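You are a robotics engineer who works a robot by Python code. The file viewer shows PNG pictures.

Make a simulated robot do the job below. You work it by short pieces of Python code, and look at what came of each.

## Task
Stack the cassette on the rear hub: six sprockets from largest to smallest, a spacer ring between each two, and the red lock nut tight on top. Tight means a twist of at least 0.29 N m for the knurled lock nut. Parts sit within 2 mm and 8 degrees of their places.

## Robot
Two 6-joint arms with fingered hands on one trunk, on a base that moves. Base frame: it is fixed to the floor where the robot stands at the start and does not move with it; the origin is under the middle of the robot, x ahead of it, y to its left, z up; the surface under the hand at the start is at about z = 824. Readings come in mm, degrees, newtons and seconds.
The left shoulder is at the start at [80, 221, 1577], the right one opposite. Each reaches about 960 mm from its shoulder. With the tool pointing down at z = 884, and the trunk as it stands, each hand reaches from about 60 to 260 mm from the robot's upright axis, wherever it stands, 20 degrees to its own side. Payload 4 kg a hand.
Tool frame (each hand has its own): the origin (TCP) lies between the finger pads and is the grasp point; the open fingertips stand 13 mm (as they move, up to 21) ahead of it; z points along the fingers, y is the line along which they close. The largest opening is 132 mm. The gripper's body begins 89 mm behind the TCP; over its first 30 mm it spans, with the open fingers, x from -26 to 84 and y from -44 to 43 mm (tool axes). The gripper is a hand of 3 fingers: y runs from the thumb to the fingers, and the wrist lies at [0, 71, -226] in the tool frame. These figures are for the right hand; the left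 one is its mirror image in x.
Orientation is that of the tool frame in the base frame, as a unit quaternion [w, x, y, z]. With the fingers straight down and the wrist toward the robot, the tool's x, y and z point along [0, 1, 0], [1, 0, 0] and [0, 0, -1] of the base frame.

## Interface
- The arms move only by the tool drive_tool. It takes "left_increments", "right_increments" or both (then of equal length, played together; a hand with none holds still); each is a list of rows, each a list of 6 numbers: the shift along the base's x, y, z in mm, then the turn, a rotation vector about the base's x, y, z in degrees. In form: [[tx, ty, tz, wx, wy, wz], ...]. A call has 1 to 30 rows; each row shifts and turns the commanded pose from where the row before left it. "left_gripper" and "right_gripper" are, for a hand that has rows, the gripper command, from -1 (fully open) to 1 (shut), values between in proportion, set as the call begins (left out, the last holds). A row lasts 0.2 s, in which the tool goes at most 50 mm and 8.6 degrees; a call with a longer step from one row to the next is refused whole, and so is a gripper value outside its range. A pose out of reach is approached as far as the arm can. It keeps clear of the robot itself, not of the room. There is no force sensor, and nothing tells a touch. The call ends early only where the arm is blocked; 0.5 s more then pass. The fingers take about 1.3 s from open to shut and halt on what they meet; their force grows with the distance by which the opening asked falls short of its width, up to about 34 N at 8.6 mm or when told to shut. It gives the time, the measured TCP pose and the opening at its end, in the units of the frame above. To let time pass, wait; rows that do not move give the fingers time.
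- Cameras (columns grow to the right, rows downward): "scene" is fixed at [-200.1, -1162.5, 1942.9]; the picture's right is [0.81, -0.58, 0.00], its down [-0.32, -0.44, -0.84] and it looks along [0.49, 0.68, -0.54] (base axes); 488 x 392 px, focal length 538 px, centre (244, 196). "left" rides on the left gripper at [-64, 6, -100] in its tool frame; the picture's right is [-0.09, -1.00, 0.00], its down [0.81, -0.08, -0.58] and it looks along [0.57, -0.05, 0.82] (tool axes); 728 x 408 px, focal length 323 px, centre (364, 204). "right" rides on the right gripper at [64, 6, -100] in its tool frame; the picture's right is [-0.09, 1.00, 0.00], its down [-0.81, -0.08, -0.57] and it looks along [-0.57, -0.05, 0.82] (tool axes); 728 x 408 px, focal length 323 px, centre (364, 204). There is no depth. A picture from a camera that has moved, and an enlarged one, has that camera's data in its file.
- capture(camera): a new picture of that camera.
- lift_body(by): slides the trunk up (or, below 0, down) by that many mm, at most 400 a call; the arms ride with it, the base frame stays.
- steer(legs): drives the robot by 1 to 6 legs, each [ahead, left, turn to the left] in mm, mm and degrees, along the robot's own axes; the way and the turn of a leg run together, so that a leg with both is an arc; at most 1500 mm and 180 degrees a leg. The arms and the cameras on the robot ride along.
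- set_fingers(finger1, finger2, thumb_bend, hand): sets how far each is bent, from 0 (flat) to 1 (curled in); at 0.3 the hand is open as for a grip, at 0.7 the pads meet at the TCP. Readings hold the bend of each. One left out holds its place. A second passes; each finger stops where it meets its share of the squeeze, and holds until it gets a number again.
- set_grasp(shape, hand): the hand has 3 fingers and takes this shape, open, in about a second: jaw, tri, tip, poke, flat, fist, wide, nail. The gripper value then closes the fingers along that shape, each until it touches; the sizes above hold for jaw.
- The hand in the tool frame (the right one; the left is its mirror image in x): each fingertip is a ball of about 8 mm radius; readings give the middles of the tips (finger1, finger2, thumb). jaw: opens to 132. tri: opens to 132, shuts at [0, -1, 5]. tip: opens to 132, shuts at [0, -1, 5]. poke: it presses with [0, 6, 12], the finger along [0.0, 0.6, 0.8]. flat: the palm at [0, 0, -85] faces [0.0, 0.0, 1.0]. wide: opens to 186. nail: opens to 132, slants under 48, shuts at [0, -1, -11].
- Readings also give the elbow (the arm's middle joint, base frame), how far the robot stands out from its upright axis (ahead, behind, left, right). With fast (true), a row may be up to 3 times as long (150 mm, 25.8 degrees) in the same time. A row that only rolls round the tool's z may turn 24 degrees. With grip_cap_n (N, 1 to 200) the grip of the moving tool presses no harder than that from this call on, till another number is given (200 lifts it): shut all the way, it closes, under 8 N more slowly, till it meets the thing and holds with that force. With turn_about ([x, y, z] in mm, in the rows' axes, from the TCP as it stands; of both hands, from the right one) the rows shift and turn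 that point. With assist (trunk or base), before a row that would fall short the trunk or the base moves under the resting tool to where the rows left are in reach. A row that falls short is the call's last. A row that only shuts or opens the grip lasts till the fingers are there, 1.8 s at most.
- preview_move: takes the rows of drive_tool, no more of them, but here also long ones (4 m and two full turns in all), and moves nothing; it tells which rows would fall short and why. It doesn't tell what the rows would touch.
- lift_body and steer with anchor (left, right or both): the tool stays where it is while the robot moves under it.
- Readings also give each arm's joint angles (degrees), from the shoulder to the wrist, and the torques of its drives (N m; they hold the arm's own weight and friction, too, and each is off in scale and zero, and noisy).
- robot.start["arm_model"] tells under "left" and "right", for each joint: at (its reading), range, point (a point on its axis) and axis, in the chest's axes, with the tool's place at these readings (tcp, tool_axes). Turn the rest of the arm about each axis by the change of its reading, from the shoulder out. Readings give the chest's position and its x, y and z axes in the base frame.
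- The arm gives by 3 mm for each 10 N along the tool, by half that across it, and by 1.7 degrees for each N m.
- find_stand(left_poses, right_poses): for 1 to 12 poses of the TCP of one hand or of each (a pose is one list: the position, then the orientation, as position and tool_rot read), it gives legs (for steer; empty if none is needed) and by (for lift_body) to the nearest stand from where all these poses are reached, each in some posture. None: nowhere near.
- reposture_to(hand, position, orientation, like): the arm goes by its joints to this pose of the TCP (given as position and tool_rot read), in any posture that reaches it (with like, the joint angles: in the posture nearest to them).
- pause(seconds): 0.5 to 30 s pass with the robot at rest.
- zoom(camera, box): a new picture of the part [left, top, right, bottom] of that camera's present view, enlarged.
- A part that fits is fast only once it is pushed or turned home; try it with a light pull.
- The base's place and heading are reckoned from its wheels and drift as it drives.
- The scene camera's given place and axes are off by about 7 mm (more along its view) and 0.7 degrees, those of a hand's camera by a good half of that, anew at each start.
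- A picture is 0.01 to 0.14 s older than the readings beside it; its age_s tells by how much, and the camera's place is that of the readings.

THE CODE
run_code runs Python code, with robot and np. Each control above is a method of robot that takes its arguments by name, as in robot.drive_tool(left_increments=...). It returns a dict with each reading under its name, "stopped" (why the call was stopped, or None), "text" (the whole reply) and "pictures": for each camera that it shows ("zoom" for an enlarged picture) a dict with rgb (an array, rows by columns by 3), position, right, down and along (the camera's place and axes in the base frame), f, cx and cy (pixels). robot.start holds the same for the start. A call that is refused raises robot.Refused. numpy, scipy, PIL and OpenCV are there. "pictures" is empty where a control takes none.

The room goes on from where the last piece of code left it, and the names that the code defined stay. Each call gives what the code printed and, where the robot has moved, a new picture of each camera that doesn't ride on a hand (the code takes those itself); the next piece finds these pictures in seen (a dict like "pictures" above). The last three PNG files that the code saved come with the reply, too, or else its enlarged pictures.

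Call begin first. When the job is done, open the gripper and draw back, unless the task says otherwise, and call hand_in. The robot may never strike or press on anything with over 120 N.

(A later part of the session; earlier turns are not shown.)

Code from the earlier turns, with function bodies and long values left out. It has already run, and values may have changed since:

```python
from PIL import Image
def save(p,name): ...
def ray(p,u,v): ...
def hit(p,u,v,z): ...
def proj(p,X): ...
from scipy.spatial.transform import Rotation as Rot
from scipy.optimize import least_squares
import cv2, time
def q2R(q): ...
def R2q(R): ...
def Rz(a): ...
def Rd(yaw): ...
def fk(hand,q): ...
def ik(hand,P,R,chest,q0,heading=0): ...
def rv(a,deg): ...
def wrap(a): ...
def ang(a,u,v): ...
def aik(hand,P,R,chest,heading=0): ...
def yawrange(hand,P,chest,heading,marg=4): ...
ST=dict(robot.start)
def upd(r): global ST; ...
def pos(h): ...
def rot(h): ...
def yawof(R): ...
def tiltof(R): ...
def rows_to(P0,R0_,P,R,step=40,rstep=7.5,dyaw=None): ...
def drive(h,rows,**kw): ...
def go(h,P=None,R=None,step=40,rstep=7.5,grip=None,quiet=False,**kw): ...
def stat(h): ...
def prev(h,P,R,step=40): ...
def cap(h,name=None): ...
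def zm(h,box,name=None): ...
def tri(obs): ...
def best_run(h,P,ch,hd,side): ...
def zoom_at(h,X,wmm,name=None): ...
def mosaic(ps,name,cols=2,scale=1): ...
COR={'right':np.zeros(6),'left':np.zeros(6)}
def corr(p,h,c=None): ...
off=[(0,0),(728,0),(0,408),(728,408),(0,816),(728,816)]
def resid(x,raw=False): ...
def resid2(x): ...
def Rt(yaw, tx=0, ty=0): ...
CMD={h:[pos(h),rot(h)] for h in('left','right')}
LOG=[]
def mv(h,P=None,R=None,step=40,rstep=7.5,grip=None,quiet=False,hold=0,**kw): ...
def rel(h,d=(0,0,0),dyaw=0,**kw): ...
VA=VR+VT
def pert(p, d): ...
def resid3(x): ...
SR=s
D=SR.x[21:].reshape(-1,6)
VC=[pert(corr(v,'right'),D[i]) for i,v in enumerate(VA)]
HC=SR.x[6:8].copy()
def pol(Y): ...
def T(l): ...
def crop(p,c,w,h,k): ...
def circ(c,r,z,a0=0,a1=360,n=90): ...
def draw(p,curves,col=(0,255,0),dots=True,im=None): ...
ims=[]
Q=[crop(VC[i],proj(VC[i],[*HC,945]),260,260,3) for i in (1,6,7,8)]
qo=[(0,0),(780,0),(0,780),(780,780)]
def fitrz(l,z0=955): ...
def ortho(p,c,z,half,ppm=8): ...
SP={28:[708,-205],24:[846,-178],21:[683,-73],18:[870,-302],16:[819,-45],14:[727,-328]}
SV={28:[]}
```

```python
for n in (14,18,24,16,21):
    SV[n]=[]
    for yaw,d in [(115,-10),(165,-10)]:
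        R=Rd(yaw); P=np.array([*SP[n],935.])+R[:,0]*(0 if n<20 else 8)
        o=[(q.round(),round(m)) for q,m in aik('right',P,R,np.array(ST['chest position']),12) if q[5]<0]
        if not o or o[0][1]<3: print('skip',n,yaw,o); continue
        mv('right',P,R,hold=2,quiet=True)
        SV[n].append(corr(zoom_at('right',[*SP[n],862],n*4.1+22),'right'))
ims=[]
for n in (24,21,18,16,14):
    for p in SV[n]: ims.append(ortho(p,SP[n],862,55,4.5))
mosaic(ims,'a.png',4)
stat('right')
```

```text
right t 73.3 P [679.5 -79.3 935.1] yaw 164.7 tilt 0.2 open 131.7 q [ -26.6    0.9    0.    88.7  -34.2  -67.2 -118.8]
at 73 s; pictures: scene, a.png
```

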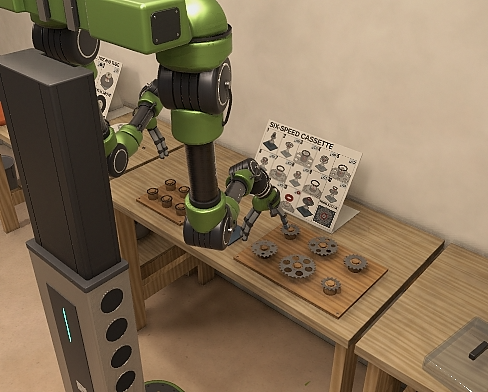

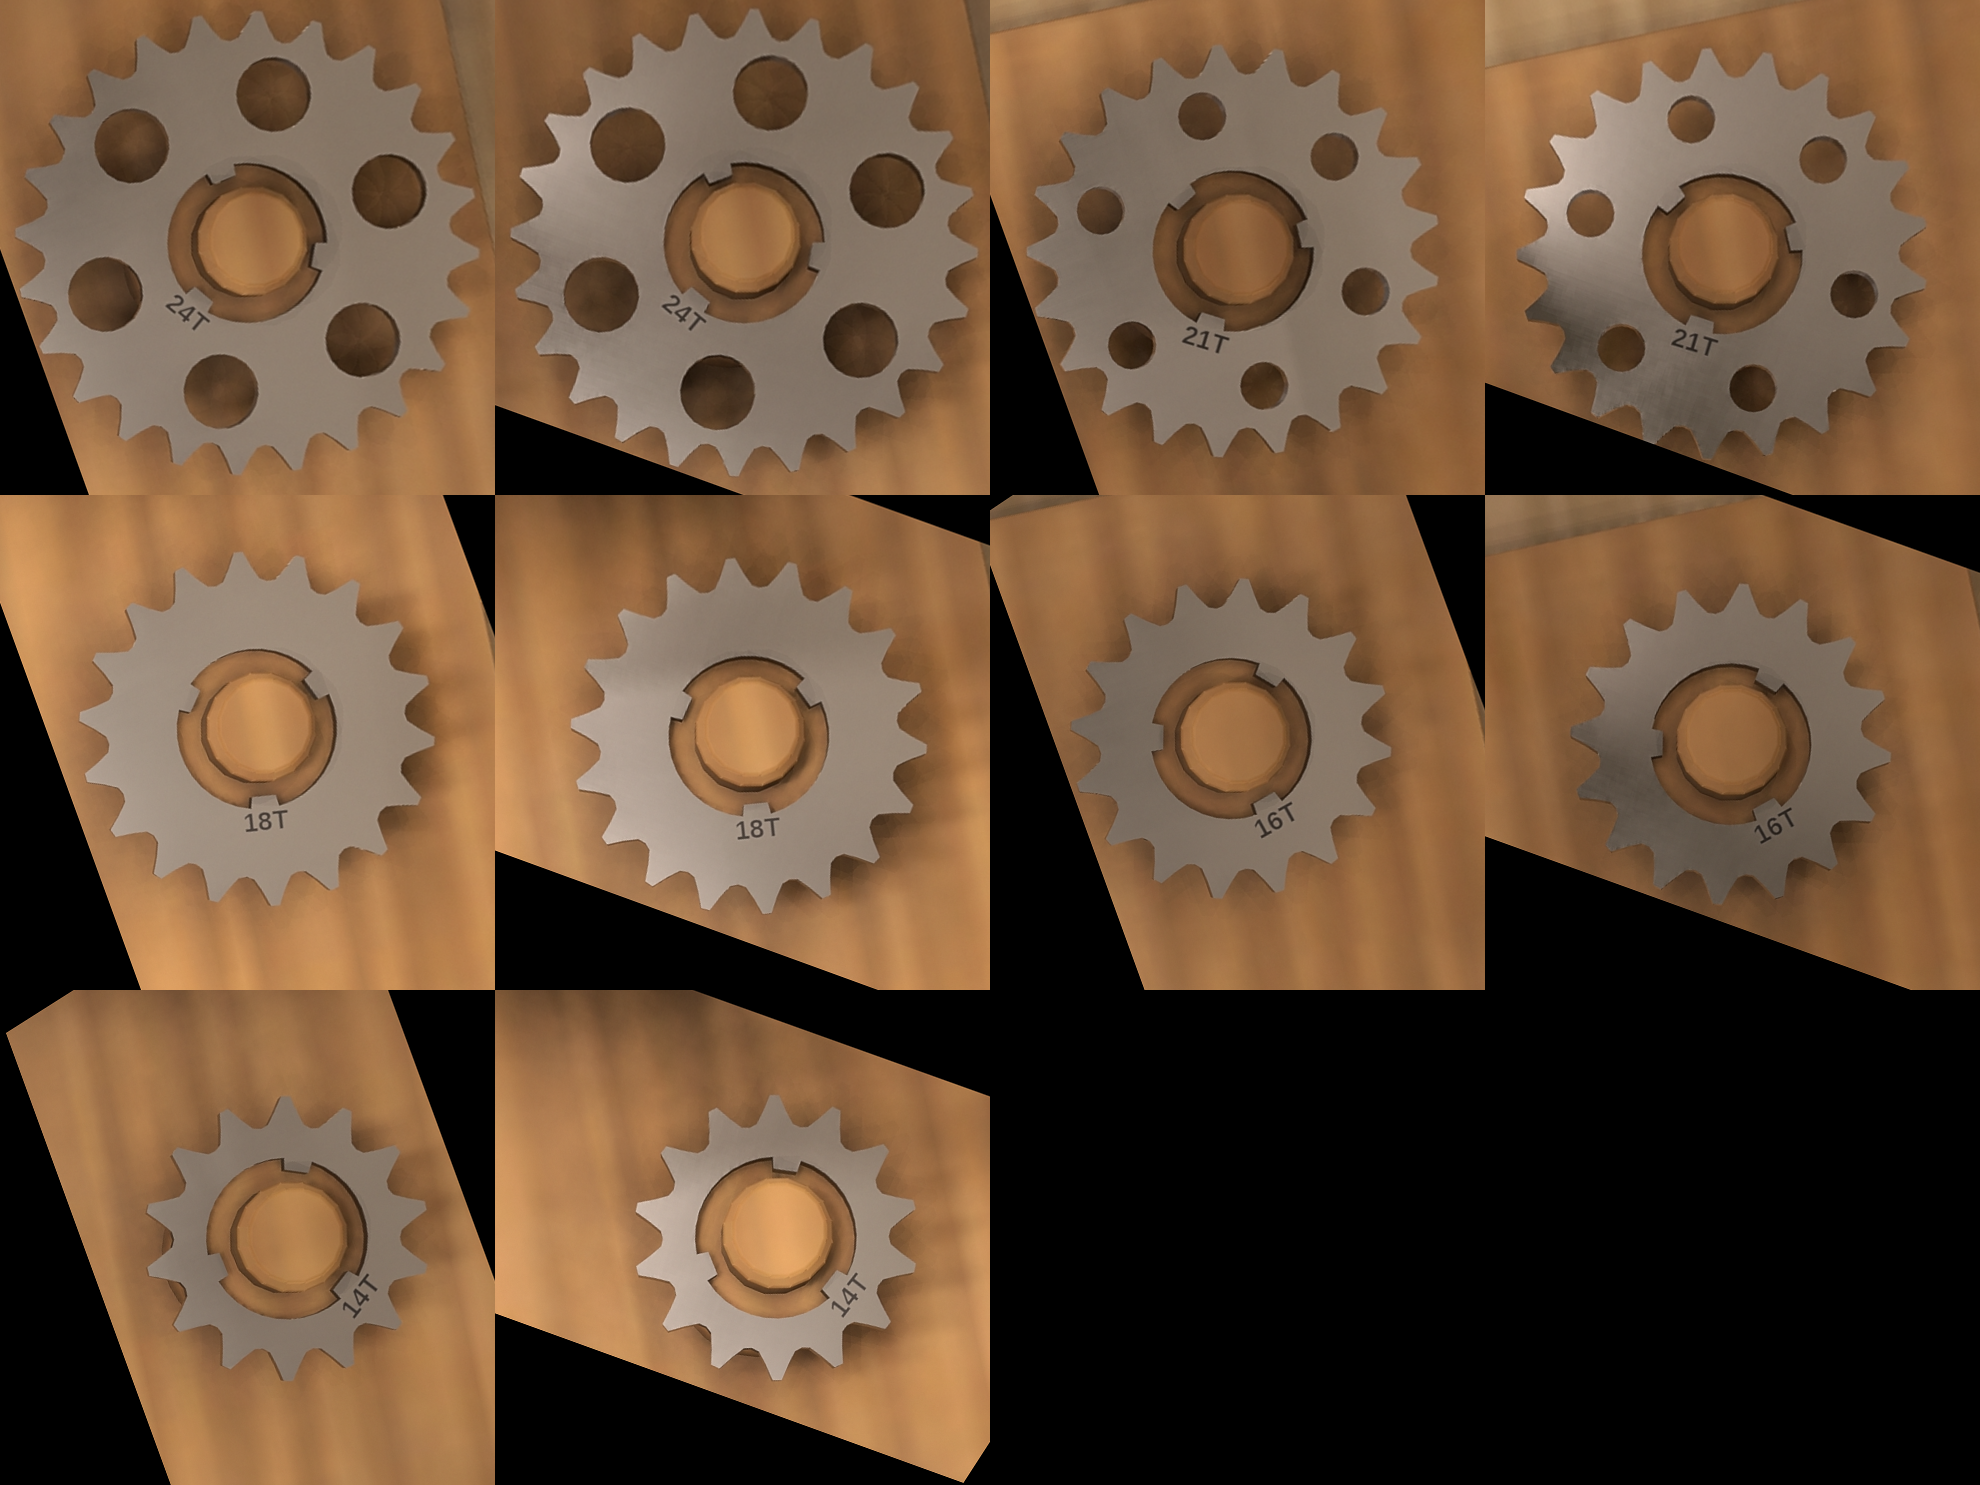

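```python
from scipy.ndimage import map_coordinates, gaussian_filter
# first guesses read from the top views: centre offset (mm), labelled tab angle
G0={28:((0,-.3),207),24:((-.1,1.0),230),21:((-1.0,-.9),253),18:((2.0,3.0),275.5),16:((-1.4,.9),299),14:((8.7,-.1),322)}
HOLES={28:(37.7,12.2),24:(33.5,8.2),21:(30.9,5.2)}
MOD={}
def polar_profile(p,c,N):
    th=np.radians(np.arange(N*24)*360/(N*24)); Rp=N*12.7/(2*np.pi); rr=np.arange(Rp-7,Rp+7,.05)
    X=np.stack([c[0]+np.outer(np.cos(th),rr),c[1]+np.outer(np.sin(th),rr),np.full((len(th),len(rr)),862.)],-1)
    U=proj(p,X)-.5; im=p['rgb'].astype(float); s=(im[...,0]-im[...,2])/(im[...,0]+1)
    g=map_coordinates(s,[U[...,1],U[...,0]],order=1,cval=np.nan)
    r=rr[0]+.05*(g<.42).sum(1); r[np.isnan(g).any(1)]=np.nan
    return r.reshape(N,24)
for N in G0:
    c=np.array(SP[N])+G0[N][0]
    r=polar_profile(SV[N][0],c,N); m=np.nanmedian(r,0)
    k=np.arange(24); phs=-np.angle(np.sum(m*np.exp(-2j*np.pi*k/24)))/(2*np.pi)*360/N
    pr_=np.interp((k+phs*N/360*24)%24,np.r_[k,24],np.r_[m,m[0]]); 
    print(N,'tooth phase',round(phs,2),'rel to tab',round(((phs-G0[N][1])*N/360+.5)%1-.5,2),pr_[:13].round(1))
    MOD[N]=dict(prof=(pr_+np.roll(pr_[::-1],1))/2,ph=phs-G0[N][1])
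```

```text
28 tooth phase -5.3 rel to tab 0.49 [59.9 59.9 59.5 58.6 57.5 56.5 55.7 55.  54.2 53.8 53.6 53.4 53.5]
24 tooth phase -2.53 rel to tab 0.5 [51.7 51.7 51.3 50.3 49.2 48.2 47.4 46.7 46.  45.6 45.4 45.3 45.2]
21 tooth phase -8.41 rel to tab -0.25 [45.9 45.9 45.5 44.5 43.5 42.5 41.7 41.  40.3 39.9 39.7 39.6 39.5]
18 tooth phase -3.98 rel to tab 0.03 [39.6 39.5 39.2 38.2 37.2 36.2 35.4 34.6 34.  33.5 33.3 33.2 33.1]
16 tooth phase -4.75 rel to tab -0.5 [35.7 35.7 35.3 34.3 33.2 32.2 31.4 30.7 30.  29.6 29.4 29.3 29.2]
14 tooth phase -12.25 rel to tab 0.0 [31.7 31.7 31.2 30.3 29.2 28.3 27.4 26.7 26.  25.6 25.4 25.3 25.3]
at 73 s; pictures: none, as the robot has not moved
```

```python
def outline(N):
    # points (x,y) with outward normals (away from the metal), labelled tab at angle 0
    P=[];Nn=[];K=[]
    ph={28:.5,24:.5,21:-.25,18:0,16:.5,14:0}[N]*360/N
    th=np.radians(ph+np.arange(N*24)*360/(N*24)); r=np.tile(MOD[N]['prof'],N)
    C=np.c_[r*np.cos(th),r*np.sin(th)]; t=np.roll(C,-1,0)-np.roll(C,1,0); t/=np.linalg.norm(t,axis=1)[:,None]
    sel=np.isin(np.arange(N*24)%24,[0,4,6,9,12,15,18,20])
    P+=list(C[sel]); Nn+=list(np.c_[t[:,1],-t[:,0]][sel]); K+=[0]*sel.sum()
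    for a in np.arange(0,360,4.):
        if abs((a+60)%120-60)>13:
            u=np.array([np.cos(np.radians(a)),np.sin(np.radians(a))]); P.append(17.6*u); Nn.append(-u); K.append(1)
    if N in HOLES:
        R_,r_=HOLES[N]
        for k in range(6):
            a=np.radians(30+60*k); c=R_*np.array([np.cos(a),np.sin(a)])
            for b in np.radians(np.arange(0,360,20)):
                u=np.array([np.cos(b),np.sin(b)]); P.append(c+r_*u); Nn.append(-u); K.append(2)
    return np.c_[np.array(P),np.zeros(len(P))],np.c_[np.array(Nn),np.zeros(len(P))],np.array(K)
def tabs():
    out=[]
    for k in range(3):
        out.append(np.array([[17.3,-3,0],[15,-3,0],[15,3,0],[17.3,3,0]])@Rz(120*k).T)
    return out
OUT={N:outline(N) for N in G0}
def edges(p,X,Nw,wmm,sig=1.0,img=None):
    # strongest colour edge along each projected normal; returns pixel, normal, strength, px per mm
    U=proj(p,X); U2=proj(p,X+Nw*.1); Tn=np.cross([0,0,1.],Nw); Tn[np.linalg.norm(Tn,axis=1)<.1]=[1,0,0]
    t=proj(p,X+Tn*.1)-U; t/=np.linalg.norm(t,axis=1)[:,None]; n=np.c_[t[:,1],-t[:,0]]
    sc=((U2-U)*n).sum(1)*10; n*=np.sign(sc)[:,None]; sc=np.abs(sc)
    ppm=p['f']/((X-p['position'])@p['along']); w=max(2.,float(np.median(ppm))*wmm)
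    s=np.arange(-w-1,w+1.01,.5); S_=U[:,None,:]+n[:,None,:]*s[None,:,None]-.5
    im=gaussian_filter(p['rgb'].astype(float),(sig,sig,0)) if img is None else img
    v=np.stack([map_coordinates(im[...,c],[S_[...,1],S_[...,0]],order=1,mode='nearest') for c in range(3)],-1)
    d=v[:,2:]-v[:,:-2]; g=np.sqrt((d**2).sum(-1)+4*(d[...,0]-d[...,2])**2); ss=s[1:-1]
    k=np.argmax(g*np.exp(-.5*(ss/(w*1.0))**2),1); k=np.clip(k,1,len(ss)-2); i=np.arange(len(k))
    a,b,c=g[i,k-1],g[i,k],g[i,k+1]; dk=np.clip(.5*(a-c)/(a-2*b+c-1e-9),-1,1)
    E=U+n*(ss[k]+.5*dk)[:,None]
    H,W=p['rgb'].shape[:2]; ins=(U[:,0]>4)&(U[:,0]<W-4)&(U[:,1]>4)&(U[:,1]<H-4)
    return E,n,b*ins,ppm
def fit_model(p,X0,N0,c,R,free=(0,1,2,3,4,5),ws=(2.5,1.5,.8,.5,.4),prior=None,thick=0,minb=5,mask=None):
    c=np.array(c,float); R=R.copy(); img=gaussian_filter(p['rgb'].astype(float),(1,1,0)); free=list(free); c00=c.copy(); R00=R.copy()
    for w in ws:
        X=c+X0@R.T; Nw=N0@R.T
        view=p['position']-X; view/=np.linalg.norm(view,axis=1)[:,None]; facing=(Nw*view).sum(1)
        E,n,b,ppm=edges(p,X,Nw,w,img=img)
        wt=(b>minb)*np.where(facing*thick>.12,.25 if w<1 else 1,1.)
        if mask is not None: wt=wt*mask(X0,X)
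        def full(x):
            d=np.zeros(6); d[free]=x; return c+d[:3],Rot.from_rotvec(np.radians(d[3:])).as_matrix()@R
        def f(x):
            cc,RR=full(x); r=((proj(p,cc+X0@RR.T)-E)*n).sum(1)/ppm*wt
            if prior is not None: r=np.r_[r,.1*np.r_[cc-c00,Rot.from_matrix(RR@R00.T).as_rotvec(degrees=True)]/np.array(prior)]
            return r
        s=least_squares(f,np.zeros(len(free)),loss='cauchy',f_scale=max(.12,w/4)); c,R=full(s.x)
    r=s.fun[:len(X0)][wt>.5]
    return c,R,dict(n=int((wt>.5).sum()),inl=round(float((np.abs(r)<.2).mean()),2),med=round(float(np.median(np.abs(r))),3))
def desc(c,R): 
    return 'c %s ang %.1f tilt %s'%(c.round(2),np.degrees(np.arctan2(R[1,0],R[0,0]))%360,np.degrees(R[:2,2]).round(1))
SPP={}
for N in G0:
    cs=[]
    for p in SV[N]:
        c,R,inf=fit_model(p,*OUT[N][:2],[*(np.array(SP[N])+G0[N][0]),862],Rz(G0[N][1]),free=(0,1,5),thick=2)
        c2,R2,inf2=fit_model(p,*OUT[N][:2],c,R,ws=(.6,.4),thick=2)
        print(N,desc(c,R),inf,'|',desc(c2,R2),inf2); cs.append(np.r_[c,np.degrees(np.arctan2(R[1,0],R[0,0]))%360])
    SPP[N]=np.mean(cs,0)
Image.fromarray(draw(p,[c+OUT[14][0]@R.T]+[c+t@R.T for t in tabs()])).save('a.png')
```

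```text
28 c [ 707.85 -205.48  862.  ] ang 206.9 tilt [0. 0.] {'n': 238, 'inl': 1.0, 'med': 0.053} | c [ 707.87 -205.46  861.86] ang 206.9 tilt [-0.1  0. ] {'n': 238, 'inl': 1.0, 'med': 0.051}
28 c [ 708.61 -206.4   862.  ] ang 206.9 tilt [0. 0.] {'n': 231, 'inl': 0.93, 'med': 0.068} | c [ 708.67 -206.28  861.61] ang 207.0 tilt [ 0.1 -0.2] {'n': 231, 'inl': 0.98, 'med': 0.044}
28 c [ 709.49 -205.37  862.  ] ang 206.9 tilt [0. 0.] {'n': 247, 'inl': 0.94, 'med': 0.083} | c [ 709.35 -205.36  862.23] ang 207.0 tilt [-0.2  0. ] {'n': 247, 'inl': 0.99, 'med': 0.049}
24 c [ 845.9  -177.02  862.  ] ang 230.0 tilt [0. 0.] {'n': 230, 'inl': 0.99, 'med': 0.04} | c [ 845.97 -176.99  861.8 ] ang 230.0 tilt [-0.2  0. ] {'n': 230, 'inl': 1.0, 'med': 0.033}
24 c [ 846.37 -176.88  862.  ] ang 230.0 tilt [0. 0.] {'n': 232, 'inl': 0.47, 'med': 0.214} | c [ 846.22 -177.39  863.03] ang 230.0 tilt [-0.1 -0.2] {'n': 233, 'inl': 1.0, 'med': 0.038}
21 c [681.99 -73.82 862.  ] ang 253.0 tilt [0. 0.] {'n': 204, 'inl': 0.89, 'med': 0.085} | c [682.15 -73.76 861.57] ang 253.0 tilt [-0.2 -0.1] {'n': 205, 'inl': 0.88, 'med': 0.052}
21 c [680.68 -74.59 862.  ] ang 252.9 tilt [0. 0.] {'n': 212, 'inl': 0.72, 'med': 0.118} | c [680.84 -74.12 860.98] ang 253.0 tilt [-0.  -0.3] {'n': 214, 'inl': 0.83, 'med': 0.06}
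18 c [ 871.99 -299.04  862.  ] ang 276.0 tilt [0. 0.] {'n': 129, 'inl': 0.96, 'med': 0.063} | c [ 872.12 -298.97  861.56] ang 276.0 tilt [-0.5 -0.1] {'n': 129, 'inl': 0.98, 'med': 0.044}
18 c [ 871.39 -300.64  862.  ] ang 275.9 tilt [0. 0.] {'n': 134, 'inl': 0.86, 'med': 0.045} | c [ 871.36 -300.77  862.17] ang 275.9 tilt [-0.  -0.4] {'n': 135, 'inl': 0.97, 'med': 0.049}
16 c [817.52 -44.17 862.  ] ang 299.0 tilt [0. 0.] {'n': 125, 'inl': 0.73, 'med': 0.067} | c [817.51 -44.19 861.86] ang 299.1 tilt [-0.4 -0.3] {'n': 125, 'inl': 0.87, 'med': 0.063}
16 c [818.57 -45.41 862.  ] ang 299.1 tilt [0. 0.] {'n': 115, 'inl': 0.75, 'med': 0.051} | c [818.51 -45.55 862.08] ang 299.1 tilt [-0.2 -0.6] {'n': 116, 'inl': 0.94, 'med': 0.058}
14 c [ 735.66 -328.27  862.  ] ang 322.0 tilt [0. 0.] {'n': 107, 'inl': 0.74, 'med': 0.077} | c [ 735.52 -328.33  862.07] ang 322.0 tilt [-0.6 -0.2] {'n': 108, 'inl': 0.91, 'med': 0.088}
14 c [ 734.36 -328.12  862.  ] ang 322.0 tilt [0. 0.] {'n': 104, 'inl': 0.7, 'med': 0.072} | c [ 734.33 -328.19  861.93] ang 322.0 tilt [-0.2 -0.6] {'n': 105, 'inl': 0.9, 'med': 0.079}
at 73 s; pictures: a.png
```

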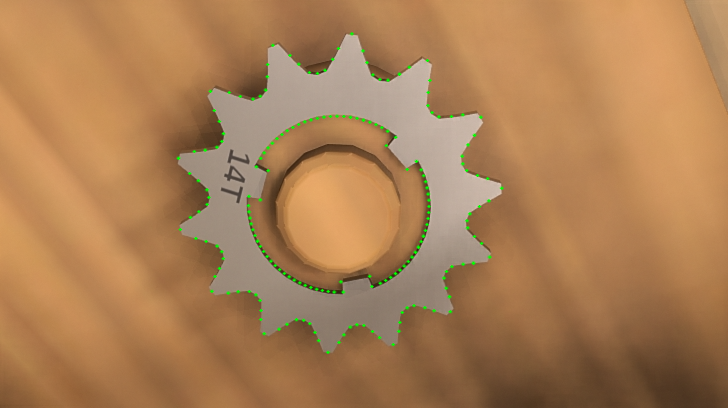

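```python
mv('right',[708.5,-205.7,950],Rd(155.5),hold=1)
ch=np.array(ST['chest position']); print(ch)
print('                    ','-180      -90       0         90')
for h,P in [('left',[661,121,940]),('left',[661,121,1000]),('left',[661,121,1040]),('left',[590,302,865]),('left',[590,302,1000]),('left',[556,454,865]),('left',[644,473,865]),('left',[681,315,865]),('right',[661,121,930]),('right',[661,121,1000]),('right',[735,-328,865]),('right',[735,-328,1000]),('right',[818,-45,865]),('right',[872,-300,865]),('right',[846,-177,865]),('right',[682,-74,865])]:
    print('%5s %16s'%(h,P),yawrange(h,P,ch,12))
stat('left')
```

```text
right t 74.9 cmd [ 708.5 -205.7  950. ] yaw 155.5 err [-1.4 -0.3 -0.5] [ 0.16 -0.03  0.  ] open 131.7 q [  -8.   -4.    0.   96.  -30.  -65. -128.]
[ 188.9 -102.  1576.9]
                     -180      -90       0         90
 left  [661, 121, 940] .########|####.....|......###|#########|
 left [661, 121, 1000] .########|##.......|........#|#########|
 left [661, 121, 1040] .########|#........|.........|########.|
 left  [590, 302, 865] ##..#####|#########|#########|#########|
 left [590, 302, 1000] ##..#####|####.....|.........|..#######|
 left  [556, 454, 865] ####..###|#########|##......#|#########|
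 left  [644, 473, 865] ####.####|###......|.........|......###|
 left  [681, 315, 865] ##.######|#####....|.........|#########|
right  [661, 121, 930] #####.###|########.|.........|...######|
right [661, 121, 1000] #####.###|#########|#........|.########|
right [735, -328, 865] .########|#########|#########|#########|
right [735, -328, 1000] .########|##.......|........#|########.|
right  [818, -45, 865] ###.####.|.........|.........|.......##|
right [872, -300, 865] .######..|.........|.........|....#####|
right [846, -177, 865] #.#######|.........|.........|....#####|
right  [682, -74, 865] ###.#####|#########|#########|#########|
left t 74.9 P [ 541.7  431.1 1056.5] yaw -68.2 tilt 0.2 open 131.9 q [  21.8    7.     0.   101.7  -39.4  -96.7 -111.1]
at 75 s; pictures: scene
```

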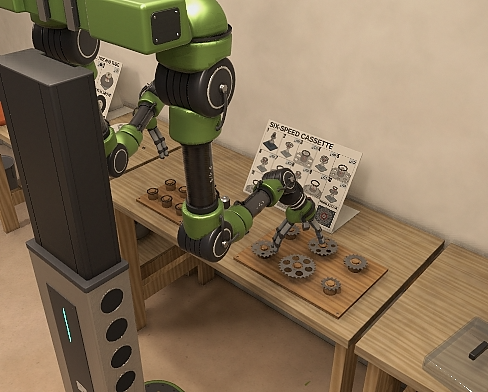

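```python
VL=[]
CMD['left']=[np.array([541.2,431.2,1056.8]),Rd(-68.2)]
mv('left',[600,300,1060],Rd(-100))
for yaw,tx,ty,d in [(-100,0,0,70),(-130,0,0,60),(-160,0,0,70),(-130,0,30,80),(-130,22,0,80),(-130,-22,0,80),(-140,0,-12,80),(-100,0,25,80)]:
    R=Rt(yaw,tx,ty); P=np.array([661,121,968])-R[:,2]*d
    o=[(q.round(),round(m)) for q,m in aik('left',P,R,ch,12) if q[5]<0]
    if not o or o[0][1]<3: print('skip',yaw,tx,ty,o); continue
    mv('left',P,R,hold=2)
    VL.append(zoom_at('left',[661,121,938],90))
mosaic(VL,'a.png')
```

```text
left t 77.1 cmd [ 600.  300. 1060.] yaw -100.0 err [-0.7 -1.   1.2] [ 0.1  -0.12 -0.1 ] open 131.9 q [   3.    2.    0.  109.  -36.  -90. -122.]
left t 78.8 cmd [ 661.  121. 1038.] yaw -100.0 err [-0.7 -0.9  0.7] [ 0.22 -0.13 -0.1 ] open 131.9 q [ -23.    9.    0.   96.  -41. -102.  -99.]
left t 80.0 cmd [ 661.  121. 1028.] yaw -130.0 err [-0.9 -1.5 -0.6] [ 0.28 -0.23  0.01] open 131.9 q [ -21.    3.    0.  101.  -34.  -82. -123.]
left t 81.4 cmd [ 661.  121. 1038.] yaw -160.0 err [-1.  -0.2  0.3] [-0.17 -0.44 -0.21] open 131.9 q [ -17.   -0.    0.  107.  -17.  -70. -154.]
left t 83.3 cmd [ 630.36  146.71 1037.28] yaw -130.0 err [ 0.04 -1.01 -0.88] [-0.   -0.23 -0.06] open 131.9 q [  -5.  -15.    0.  116.  -11.  -53. -123.]
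left t 85.0 cmd [ 641.74   98.04 1042.17] yaw -130.0 err [ 1.86  0.46 -0.97] [ 0.19 -0.34  0.3 ] open 131.9 q [ -36.   -4.    0.  104.  -60.  -81. -106.]
left t 86.9 cmd [ 680.26  143.96 1042.17] yaw -130.0 err [-1.96  0.94  0.13] [-0.13 -0.11 -0.01] open 131.9 q [  -8.   15.    0.   91.  -13.  -93. -136.]
left t 88.4 cmd [ 671.69  108.26 1046.25] yaw -140.0 err [0.91 0.74 0.45] [ 0.   -0.23  0.05] open 131.9 q [ -25.   10.    0.   96.  -38.  -87. -135.]
left t 90.6 cmd [ 627.7   126.87 1040.5 ] yaw -100.0 err [-0.4   1.63  1.1 ] [ 0.23 -0.08 -0.06] open 131.9 q [-22. -11.   0. 115. -41. -82. -82.]
at 91 s; pictures: scene, a.png
```

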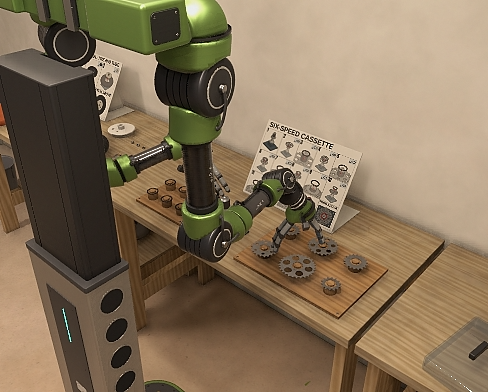

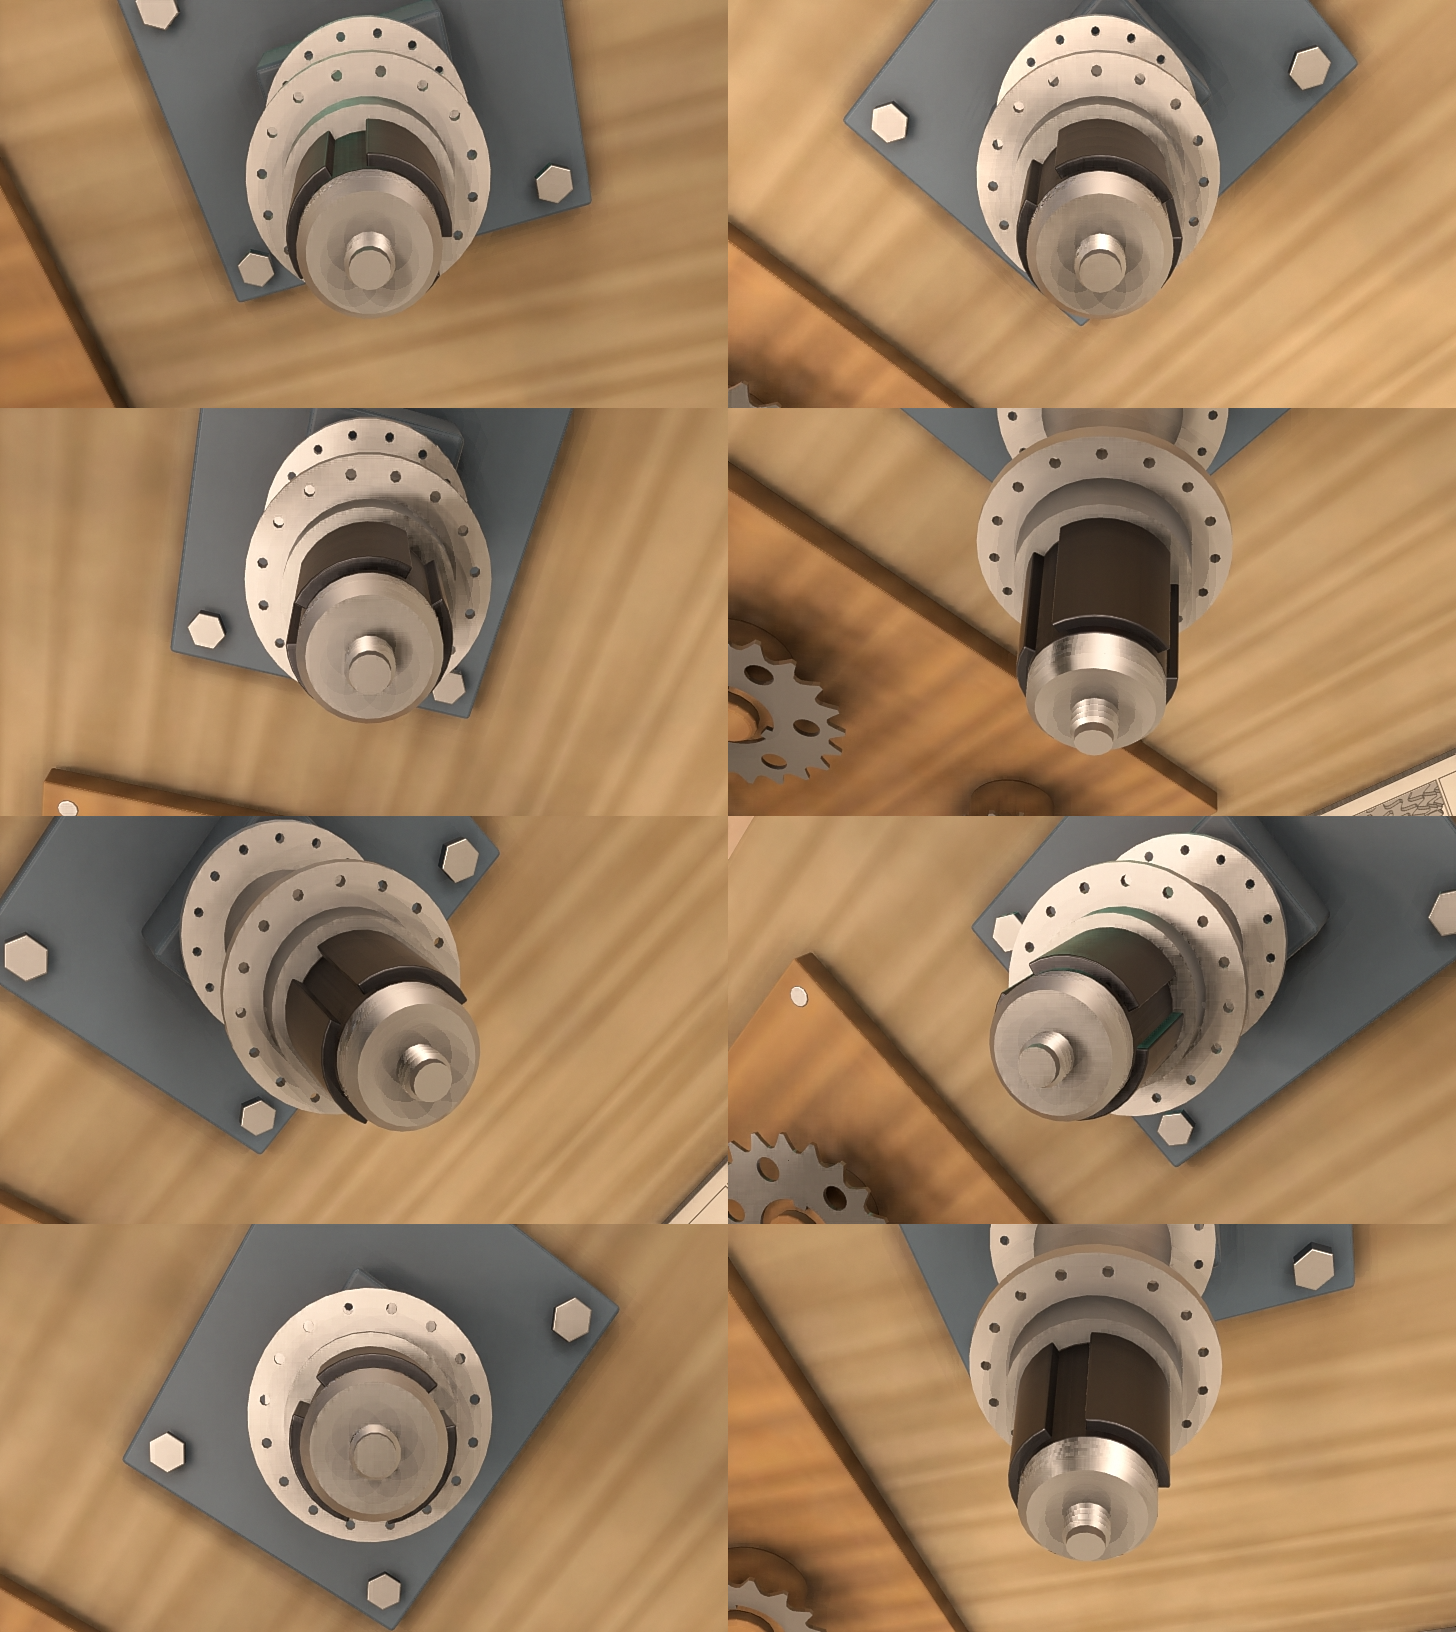

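```python
mv('left',[600,310,1040],Rd(-100))
offL=[(728*(i%2),408*(i//2)) for i in range(8)]
axL=[(369,267),(1098,270),(369,675),(1093,739),(432,1083),(1037,1068),(375,1458),(1085,1542)]
bL=[[(554,184),(255,270)],[(889,123),(1309,69)],[(206,630)],[],[(26,958),(459,861),(258,1118)],[(1175,1129)],[(167,1452),(572,1320),(383,1591)],[(1313,1270)]]
hL=[[(336,75),(380,70),(422,85),(454,115),(471,154),(472,196),(457,235),(298,97),(272,132),(261,173),(267,215)],
[(1096,70),(1139,78),(1175,104),(1198,140),(1203,182),(1194,222),(1054,80),(1018,106),(996,144),(992,186),(1003,225)],
[(351,474),(395,476),(435,496),(462,530),(474,571),(469,612),(309,490),(278,521),(262,562),(263,604),(279,642)],
[(1101,454),(1149,462),(1187,487),(1210,521),(1214,558),(1203,593),(1054,463),(1017,486),(997,521),(995,558),(1007,591)],
[(340,880),(382,885),(416,908),(438,942),(298,894),(263,926),(243,968),(241,1012),(254,1052),(280,1082)],
[(1084,887),(1125,880),(1167,892),(1202,921),(1224,961),(1227,1006),(1215,1048),(1189,1080),(1156,1098),(1050,911),(1029,947)],
[(348,1307),(391,1309),(431,1326),(460,1359),(474,1399),(472,1442),(456,1481),(425,1510),(389,1524),(350,1524),(311,1509),(283,1481),(266,1443),(264,1399)],
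[(1107,1271),(1152,1286),(1186,1315),(1203,1352),(1202,1390),(1186,1424),(1060,1275),(1020,1295),(994,1328),(985,1365),(993,1402)]]
xr=SR.x; HZ=dict(zt=xr[8],zf=xr[9],rh=xr[10],p=xr[11],zb=xr[12]); BR=xr[13:21].reshape(4,2).copy(); BR[3]=2*HC-BR[1]
oA=[];oB=[];oH=[]
for i in range(8):
    ox,oy=offL[i]; v_=VL[i]; A=hit(v_,axL[i][0]-ox,axL[i][1]-oy,971)
    oA.append((i,axL[i][0]-ox+.5,axL[i][1]-oy+.5))
    for u,v in bL[i]:
        Y=hit(v_,u-ox,v-oy,830); oB.append((i,np.argmin(np.linalg.norm(BR-Y[:2],axis=1)),u-ox+.5,v-oy+.5))
    for u,v in hL[i]:
        Y=hit(v_,u-ox,v-oy,918)-A; a=np.degrees(np.arctan2(Y[1],Y[0])); oH.append((i,int(round((a-12)/22.5)),u-ox+.5,v-oy+.5))
def resid4(x):
    c=x[:6]; d=x[6:9]; dp=x[9]; D=x[10:].reshape(-1,6); V=[pert(corr(v,'left',c),D[i]) for i,v in enumerate(VL)]; r=[]
    W=lambda q: Rz(dp)@(np.array(q)-[*HC,0])+[*HC,0]+d
    for i,u,v in oA: r+=list(proj(V[i],W([*HC,HZ['zt']]))-[u,v])
    for i,k,u,v in oB: r+=list(proj(V[i],W([*BR[k],HZ['zb']]))-[u,v])
    for i,k,u,v in oH:
        a=np.radians(HZ['p']+22.5*k); r+=list(proj(V[i],W([HC[0]+HZ['rh']*np.cos(a),HC[1]+HZ['rh']*np.sin(a),HZ['zf']]))-[u,v])
    return np.r_[np.array(r)/.7,c[:3]/4,c[3:]/.5,(D/np.array([.5,.5,.5,.1,.1,.1])).ravel(),d/1.0,dp/.2]
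SL=least_squares(resid4,np.zeros(10+48),loss='soft_l1'); print(SL.x[:10],np.sqrt(np.mean(SL.fun**2)))
print(np.sqrt(np.diag(np.linalg.inv(SL.jac.T@SL.jac)))[:10]); print(SL.x[10:].reshape(-1,6))
COR['left']=SL.x[:6].copy()
for h in('left','right'):
    L=[l for l in LOG if l[0]==h]; print(h,np.mean([l[3] for l in L],0),np.std([l[3] for l in L],0),np.mean([l[4] for l in L],0),np.std([l[4] for l in L],0))
```

```text
left t 92.1 cmd [ 600.  310. 1040.] yaw -100.0 err [ 0.6 -0.4 -1.6] [ 0.1  -0.12 -0.21] open 131.9 q [   4.    1.    0.  105.  -35.  -86. -121.]
[-0.17 -0.56 -2.76 -0.28 -0.02 -0.34  1.09 -0.06  0.96 -0.2 ] 0.7893713824949943
[0.66 0.7  0.71 0.06 0.11 0.13 0.64 0.57 0.78 0.17]
[[-0.35  0.03  0.32  0.01  0.05 -0.  ]
 [-0.05 -0.02  0.21 -0.02  0.17  0.11]
 [ 0.18  0.3  -0.2  -0.05 -0.03  0.03]
 [-0.06 -0.12 -0.1   0.04  0.04 -0.1 ]
 [-0.14 -0.54 -0.43  0.01  0.01 -0.02]
 [ 0.54 -0.05 -0.42 -0.07 -0.12  0.  ]
 [-0.35 -0.1  -0.   -0.02 -0.04  0.03]
 [ 0.11  0.58  0.37  0.09  0.01  0.03]]
left [-0.23 -0.12 -0.02] [1.05 0.97 0.9 ] [ 0.08 -0.2  -0.04] [0.15 0.11 0.14]
right [ 0.04  0.58 -0.43] [1.14 0.89 0.9 ] [ 0.13 -0.14 -0.21] [0.14 0.18 0.11]
at 92 s; pictures: scene
```

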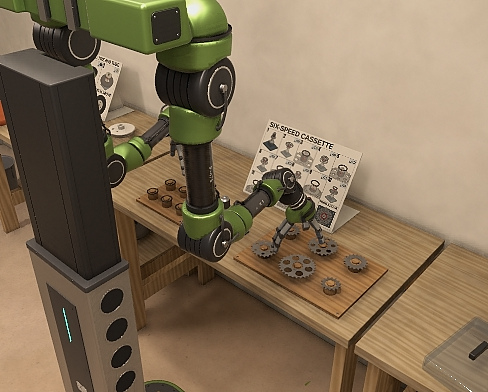

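```python
TC={}
for h,V in (('right',VA+[p['full'] for p in VA]),('left',VL)):
    V=[corr(v,h) for v in V]
    t=np.mean([v['R'].T@(v['position']-v['P']) for v in V],0)
    Rm=Rot.from_matrix([v['R'].T@np.array([v['right'],v['down'],v['along']]).T for v in V]).mean().as_matrix()
    TC[h]=(t,Rm); print(h,t,Rm.T)
def tool_from_cam(p,h):
    t,Rm=TC[h]; R=np.array([p['right'],p['down'],p['along']]).T@Rm.T; return p['position']-R@t,R
def grip(h,g,cap_=None,n=1):
    kw={h+'_increments':[[0.]*6]*n,h+'_gripper':float(g)}
    if cap_ is not None: kw['grip_cap_n']=cap_
    return upd(robot.drive_tool(**kw))
for shape in ('jaw','tri','tip','nail'):
    upd(robot.set_grasp(shape=shape,hand='left')); print(shape)
    for g in (-1,-.8,-.5,-.2,0.1,.3,.4,.5,.7):
        grip('left',g); print('  ',g,ST['left_opening'],ST['left_bend'],ST['left_fingertips'])
```

```text
right [  61.93    4.53 -100.68] [[-0.08  1.    0.01]
 [-0.82 -0.07 -0.57]
 [-0.57 -0.05  0.82]]
left [ -66.02    6.39 -101.89] [[-0.1  -1.    0.  ]
 [ 0.81 -0.08 -0.58]
 [ 0.58 -0.05  0.82]]
jaw
   -1 131.9 [0.3, 0.3, 0.3] [[-11.9, 74.2, 5.2], [11.6, 74.5, 5.5], [0.1, -75.8, 3.9]]
   -0.8 118.0 [0.35, 0.35, 0.34] [[-13.0, 66.9, 4.7], [11.4, 67.4, 5.3], [0.0, -68.1, 4.4]]
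   -0.5 98.7 [0.41, 0.41, 0.4] [[-11.9, 55.8, 5.7], [12.0, 55.9, 5.7], [-0.1, -58.2, 4.3]]
   -0.2 79.3 [0.46, 0.46, 0.46] [[-11.8, 46.9, 5.7], [11.7, 47.1, 5.7], [0.7, -48.9, 3.8]]
   0.1 59.3 [0.52, 0.52, 0.52] [[-12.0, 37.1, 5.4], [11.7, 37.1, 5.8], [-0.3, -37.3, 3.6]]
   0.3 44.1 [0.56, 0.56, 0.56] [[-11.3, 30.0, 5.5], [12.0, 30.1, 4.4], [0.1, -31.3, 3.3]]
   0.4 35.3 [0.61, 0.61, 0.6] [[-12.2, 22.8, 4.0], [12.1, 23.2, 4.4], [0.3, -22.9, 2.2]]
   0.5 32.9 [0.61, 0.61, 0.6] [[-12.2, 24.1, 5.1], [11.1, 23.6, 4.3], [0.1, -24.8, 3.9]]
   0.7 20.8 [0.65, 0.65, 0.64] [[-12.8, 17.7, 5.8], [11.1, 17.0, 5.1], [-0.1, -16.8, 2.8]]
tri
   -1 131.8 [0.3, 0.3, 0.24] [[-11.5, 74.0, 5.3], [12.2, 74.7, 5.2], [-0.4, -76.0, 3.7]]
   -0.8 117.2 [0.38, 0.38, 0.35] [[-12.2, 60.8, 6.7], [12.6, 60.6, 7.6], [0.1, -60.4, 7.1]]
   -0.5 99.9 [0.4, 0.4, 0.4] [[-12.2, 57.1, 5.3], [11.9, 56.9, 5.8], [-0.2, -57.9, 3.9]]
   -0.2 77.7 [0.46, 0.46, 0.47] [[-11.7, 46.6, 5.1], [11.8, 47.1, 4.2], [0.7, -47.9, 4.1]]
   0.1 58.6 [0.52, 0.52, 0.52] [[-12.7, 37.7, 4.5], [12.0, 38.4, 5.4], [-0.5, -38.4, 4.0]]
   0.3 46.5 [0.56, 0.56, 0.55] [[-12.4, 31.1, 4.9], [11.7, 31.3, 4.9], [-0.2, -31.7, 4.6]]
   0.4 38.8 [0.59, 0.59, 0.58] [[-11.4, 26.6, 4.5], [11.4, 26.6, 5.0], [-0.1, -27.8, 3.9]]
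   0.5 34.2 [0.6, 0.6, 0.6] [[-11.8, 23.4, 4.8], [11.7, 24.4, 5.8], [-0.3, -25.1, 3.4]]
   0.7 17.8 [0.66, 0.66, 0.66] [[-11.6, 16.0, 3.9], [12.0, 14.8, 3.7], [0.4, -12.9, 2.4]]
tip
   -1 131.9 [0.3, 0.3, 0.27] [[-11.7, 74.0, 5.0], [12.3, 73.0, 4.9], [0.4, -74.7, 3.8]]
   -0.8 119.3 [0.35, 0.35, 0.34] [[-11.4, 66.2, 6.4], [11.8, 66.2, 6.2], [0.1, -66.9, 4.8]]
   -0.5 99.9 [0.4, 0.4, 0.4] [[-11.9, 56.4, 6.2], [11.9, 56.5, 5.8], [0.4, -57.7, 4.6]]
   -0.2 78.6 [0.47, 0.47, 0.46] [[-12.3, 47.4, 6.0], [11.3, 47.2, 5.8], [0.2, -48.0, 3.8]]
   0.1 58.8 [0.52, 0.52, 0.52] [[-12.8, 36.6, 5.4], [11.9, 36.8, 5.0], [-0.3, -39.1, 3.7]]
   0.3 44.9 [0.56, 0.56, 0.56] [[-12.2, 31.3, 6.0], [12.5, 31.1, 5.8], [0.8, -31.3, 3.7]]
   0.4 40.4 [0.58, 0.58, 0.58] [[-12.4, 27.4, 4.3], [11.8, 27.7, 5.1], [-0.1, -28.4, 4.3]]
   0.5 30.2 [0.63, 0.63, 0.62] [[-11.8, 18.9, 4.3], [11.6, 20.2, 3.6], [0.1, -18.5, 1.8]]
   0.7 19.5 [0.65, 0.65, 0.64] [[-12.4, 16.5, 5.3], [12.0, 15.9, 5.6], [0.1, -17.4, 3.1]]
nail
   -1 132.0 [0.3, 0.3, 0.27] [[-12.0, 74.7, 4.7], [12.1, 74.2, 5.1], [-0.2, -75.8, 4.4]]
   -0.8 120.0 [0.36, 0.36, 0.34] [[-12.2, 65.1, 6.4], [11.1, 64.8, 5.8], [0.1, -66.1, 5.8]]
   -0.5 99.2 [0.4, 0.4, 0.4] [[-12.7, 57.1, 4.7], [12.4, 57.2, 4.6], [-0.5, -58.6, 4.1]]
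   -0.2 78.8 [0.46, 0.46, 0.46] [[-12.1, 47.1, 6.0], [12.2, 46.5, 5.5], [-0.5, -48.7, 3.5]]
   0.1 60.1 [0.55, 0.55, 0.48] [[-12.4, 35.8, -2.7], [11.9, 36.1, -2.6], [0.1, -36.4, -4.9]]
   0.3 44.8 [0.6, 0.6, 0.48] [[-11.9, 30.7, -11.8], [11.7, 31.7, -10.9], [0.2, -31.2, -12.6]]
   0.4 38.4 [0.63, 0.63, 0.48] [[-12.6, 26.8, -10.8], [10.7, 26.0, -11.1], [0.0, -26.5, -13.2]]
   0.5 32.0 [0.65, 0.65, 0.48] [[-12.2, 24.1, -10.3], [12.1, 24.2, -11.2], [0.2, -25.3, -12.0]]
   0.7 19.4 [0.71, 0.71, 0.5] [[-11.5, 16.1, -12.0], [12.2, 15.8, -12.2], [0.3, -14.6, -13.9]]
at 134 s; pictures: scene
```

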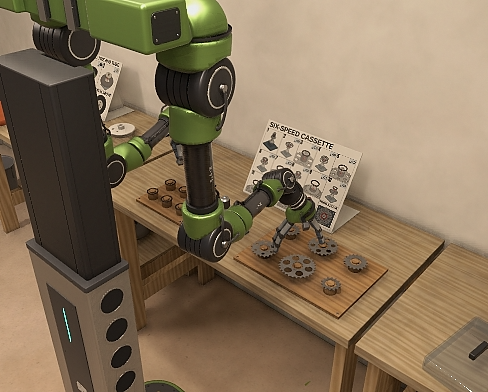

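```python
upd(robot.set_grasp(shape='jaw',hand='left'))
def see_spr(N,c0,R0_,h='right',name=None,free=(0,1,2,3,4,5),ws=(2.5,1.5,.8,.5,.4),wmm=None):
    p=corr(zoom_at(h,c0,wmm or N*4.1+16),h)
    c,R,inf=fit_model(p,*OUT[N][:2],c0,R0_,free=free,ws=ws,thick=2,prior=[3,3,3,3,3,3])
    Pt,Rt_=tool_from_cam(p,h)
    ct=Rt_.T@(c-Pt); Rtt=Rt_.T@R
    print(N,desc(c,R),inf,'| in tool',ct.round(2),'n',Rtt[:,2].round(3))
    if name: Image.fromarray(draw(p,[c+OUT[N][0]@R.T]+[c+t@R.T for t in tabs()])).save(name)
    return dict(p=p,c=c,R=R,ct=ct,Rt=Rtt,inf=inf)
c=SPP[28]; print(SPP)
mv('right',[c[0],c[1],895],Rd(155.5),hold=2)
o=see_spr(28,c[:3],Rz(c[3]),name='a.png')
```

```text
{28: array([ 708.65, -205.75,  862.  ,  206.93]), 24: array([ 846.14, -176.95,  862.  ,  229.99]), 21: array([681.34, -74.21, 862.  , 252.97]), 18: array([ 871.69, -299.84,  862.  ,  275.96]), 16: array([818.05, -44.79, 862.  , 299.05]), 14: array([ 735.01, -328.19,  862.  ,  321.99])}
right t 136.4 cmd [ 708.65 -205.75  895.  ] yaw 155.5 err [ 3.55  0.35 -2.7 ] [ 0.16 -0.03  0.  ] open 131.7 q [  -9.   -2.    0.   84.  -33.  -56. -122.]
28 c [ 708.89 -206.57  863.65] ang 207.0 tilt [-0.1 -0.2] {'n': 249, 'inl': 1.0, 'med': 0.046} | in tool [ 3.07  1.86 29.09] n [ 0.  0. -1.]
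at 136 s; pictures: scene, a.png
```

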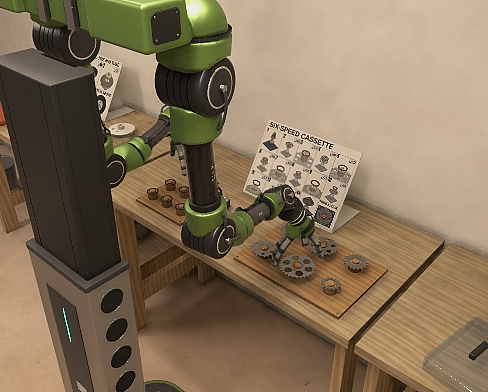

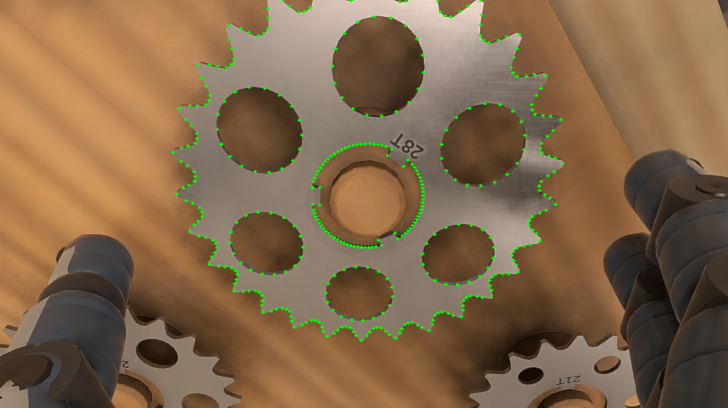

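```python
def anchor(h,p):
    # take the camera's view of the tool's place as the commanded place
    Pt,_=tool_from_cam(p,h); CMD[h][0]=Pt.copy()
def servo(h,ct,want,**kw):
    d=CMD[h][1]@(np.array(ct)-np.array(want,float)); return rel(h,d,**kw)
anchor('right',o['p'])
servo('right',o['ct'],[0,0,15],hold=2,step=10)
o=see_spr(28,o['c'],o['R'])
servo('right',o['ct'],[0,0,1],hold=2,step=7)
o=see_spr(28,o['c'],o['R'],name='a.png')
```

```text
right t 137.2 cmd [ 708.86 -206.65  878.66] yaw 155.5 err [-2.16  0.15  1.44] [ 0.16 -0.03  0.  ] open 131.7 q [  -9.   -2.    0.   82.  -34.  -55. -121.]
28 c [ 708.36 -206.08  863.01] ang 207.0 tilt [-0.2 -0.2] {'n': 251, 'inl': 1.0, 'med': 0.053} | in tool [-0.47 -1.71 16.78] n [ 0.  0. -1.]
right t 138.3 cmd [ 710.61 -206.93  862.88] yaw 155.5 err [-4.01  0.43  1.02] [ 0.16 -0.03  0.  ] open 131.7 q [  -8.   -2.    0.   79.  -35.  -52. -119.]
28 c [ 707.48 -206.06  862.59] ang 207.0 tilt [-0.1 -0.2] {'n': 246, 'inl': 0.99, 'med': 0.043} | in tool [-0.92 -1.42  0.95] n [ 0.  0. -1.]
at 138 s; pictures: scene, a.png
```

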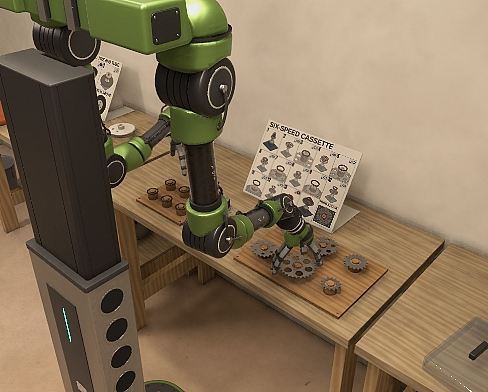

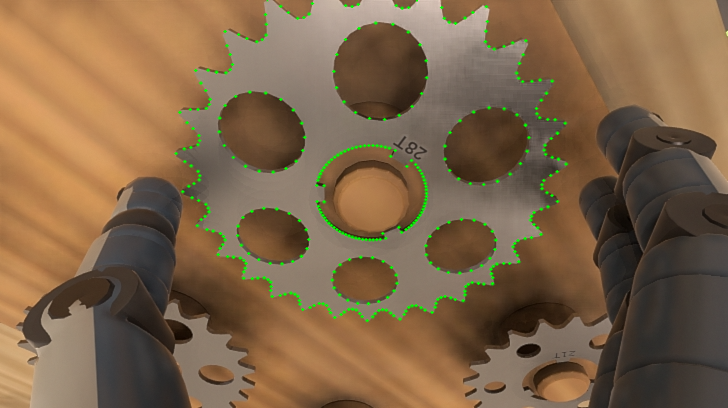

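```python
def dtool(h,d,hold=2):
    w=CMD[h][1]@np.array(d,float); r=drive(h,[list(map(float,np.r_[w,0,0,0]))]+[[0.]*6]*hold); CMD[h][0]=CMD[h][0]+w; return r
for d in [(0,0,0),(0,0,0),(-.9,-1.4,0),(0,0,0),(0,1,0),(0,-1,0),(1,0,0),(-1,0,0),(0,0,-3),(0,0,3)]:
    dtool('right',d); print(d,pos('right'),ST['chest position'],end=' '); o=see_spr(28,o['c'],o['R'],ws=(2.5,1.2,.5))
```

```text
(0, 0, 0) [ 706.7 -206.5  864. ] [188.1, -103.6, 1577.9] 28 c [ 707.44 -206.06  862.61] ang 207.0 tilt [-0.1 -0.2] {'n': 247, 'inl': 0.99, 'med': 0.048} | in tool [-0.89 -1.34  0.95] n [ 0.  0. -1.]
(0, 0, 0) [ 706.7 -206.6  864. ] [188.1, -103.6, 1577.9] 28 c [ 707.47 -206.04  862.61] ang 207.0 tilt [-0.1 -0.2] {'n': 247, 'inl': 0.99, 'med': 0.046} | in tool [-0.92 -1.36  0.95] n [ 0.  0. -1.]
(-0.9, -1.4, 0) [ 709.1 -206.8  863.8] [188.2, -103.6, 1577.9] 28 c [ 708.18 -206.14  862.97] ang 207.0 tilt [-0.1 -0.2] {'n': 247, 'inl': 0.99, 'med': 0.051} | in tool [-0.43  0.24  0.29] n [ 0.  0. -1.]
(0, 0, 0) [ 708.7 -206.7  864.2] [188.1, -103.6, 1577.9] 28 c [ 708.18 -206.12  863.09] ang 207.0 tilt [-0.  -0.2] {'n': 248, 'inl': 0.98, 'med': 0.05} | in tool [-0.55 -0.22  0.68] n [ 0.  0. -1.]
(0, 1, 0) [ 706.7 -206.6  865.1] [188.0, -103.6, 1577.9] 28 c [ 708.33 -205.99  862.46] ang 206.9 tilt [-0.1 -0.1] {'n': 248, 'inl': 0.99, 'med': 0.051} | in tool [-0.53 -1.75  1.08] n [ 0.  0. -1.]
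(0, -1, 0) [ 708.6 -208.4  865.5] [188.1, -103.6, 1577.9] 28 c [ 708.72 -207.15  863.46] ang 207.0 tilt [-0.1 -0.2] {'n': 246, 'inl': 0.98, 'med': 0.055} | in tool [-1.02 -0.41  1.42] n [ 0.  0. -1.]
(1, 0, 0) [ 706.9 -207.7  865.1] [188.1, -103.7, 1577.9] 28 c [ 707.92 -206.39  862.57] ang 207.0 tilt [-0.1 -0.3] {'n': 247, 'inl': 1.0, 'med': 0.045} | in tool [-2.27 -0.09  1.81] n [ 0.  0. -1.]
(-1, 0, 0) [ 707.7 -206.8  865.1] [188.1, -103.6, 1577.9] 28 c [ 708.66 -206.72  862.64] ang 207.0 tilt [-0.1 -0.1] {'n': 248, 'inl': 1.0, 'med': 0.048} | in tool [-0.55 -0.24  2.17] n [ 0.  0. -1.]
(0, 0, -3) [ 708.6 -206.8  866.9] [188.0, -103.6, 1577.9] 28 c [ 708.7  -207.62  862.42] ang 207.0 tilt [-0.1 -0.2] {'n': 246, 'inl': 0.99, 'med': 0.046} | in tool [-0.52 -0.6   4.95] n [-0. -0. -1.]
(0, 0, 3) [ 708.2 -208.6  864.7] [188.1, -103.7, 1577.9] 28 c [ 708.48 -206.93  863.32] ang 206.9 tilt [-0.1 -0.2] {'n': 248, 'inl': 0.98, 'med': 0.045} | in tool [-1.77 -0.31  2.33] n [ 0.  0. -1.]
at 145 s; pictures: scene, 230_zoom.png, 233_zoom.png, 236_zoom.png
```

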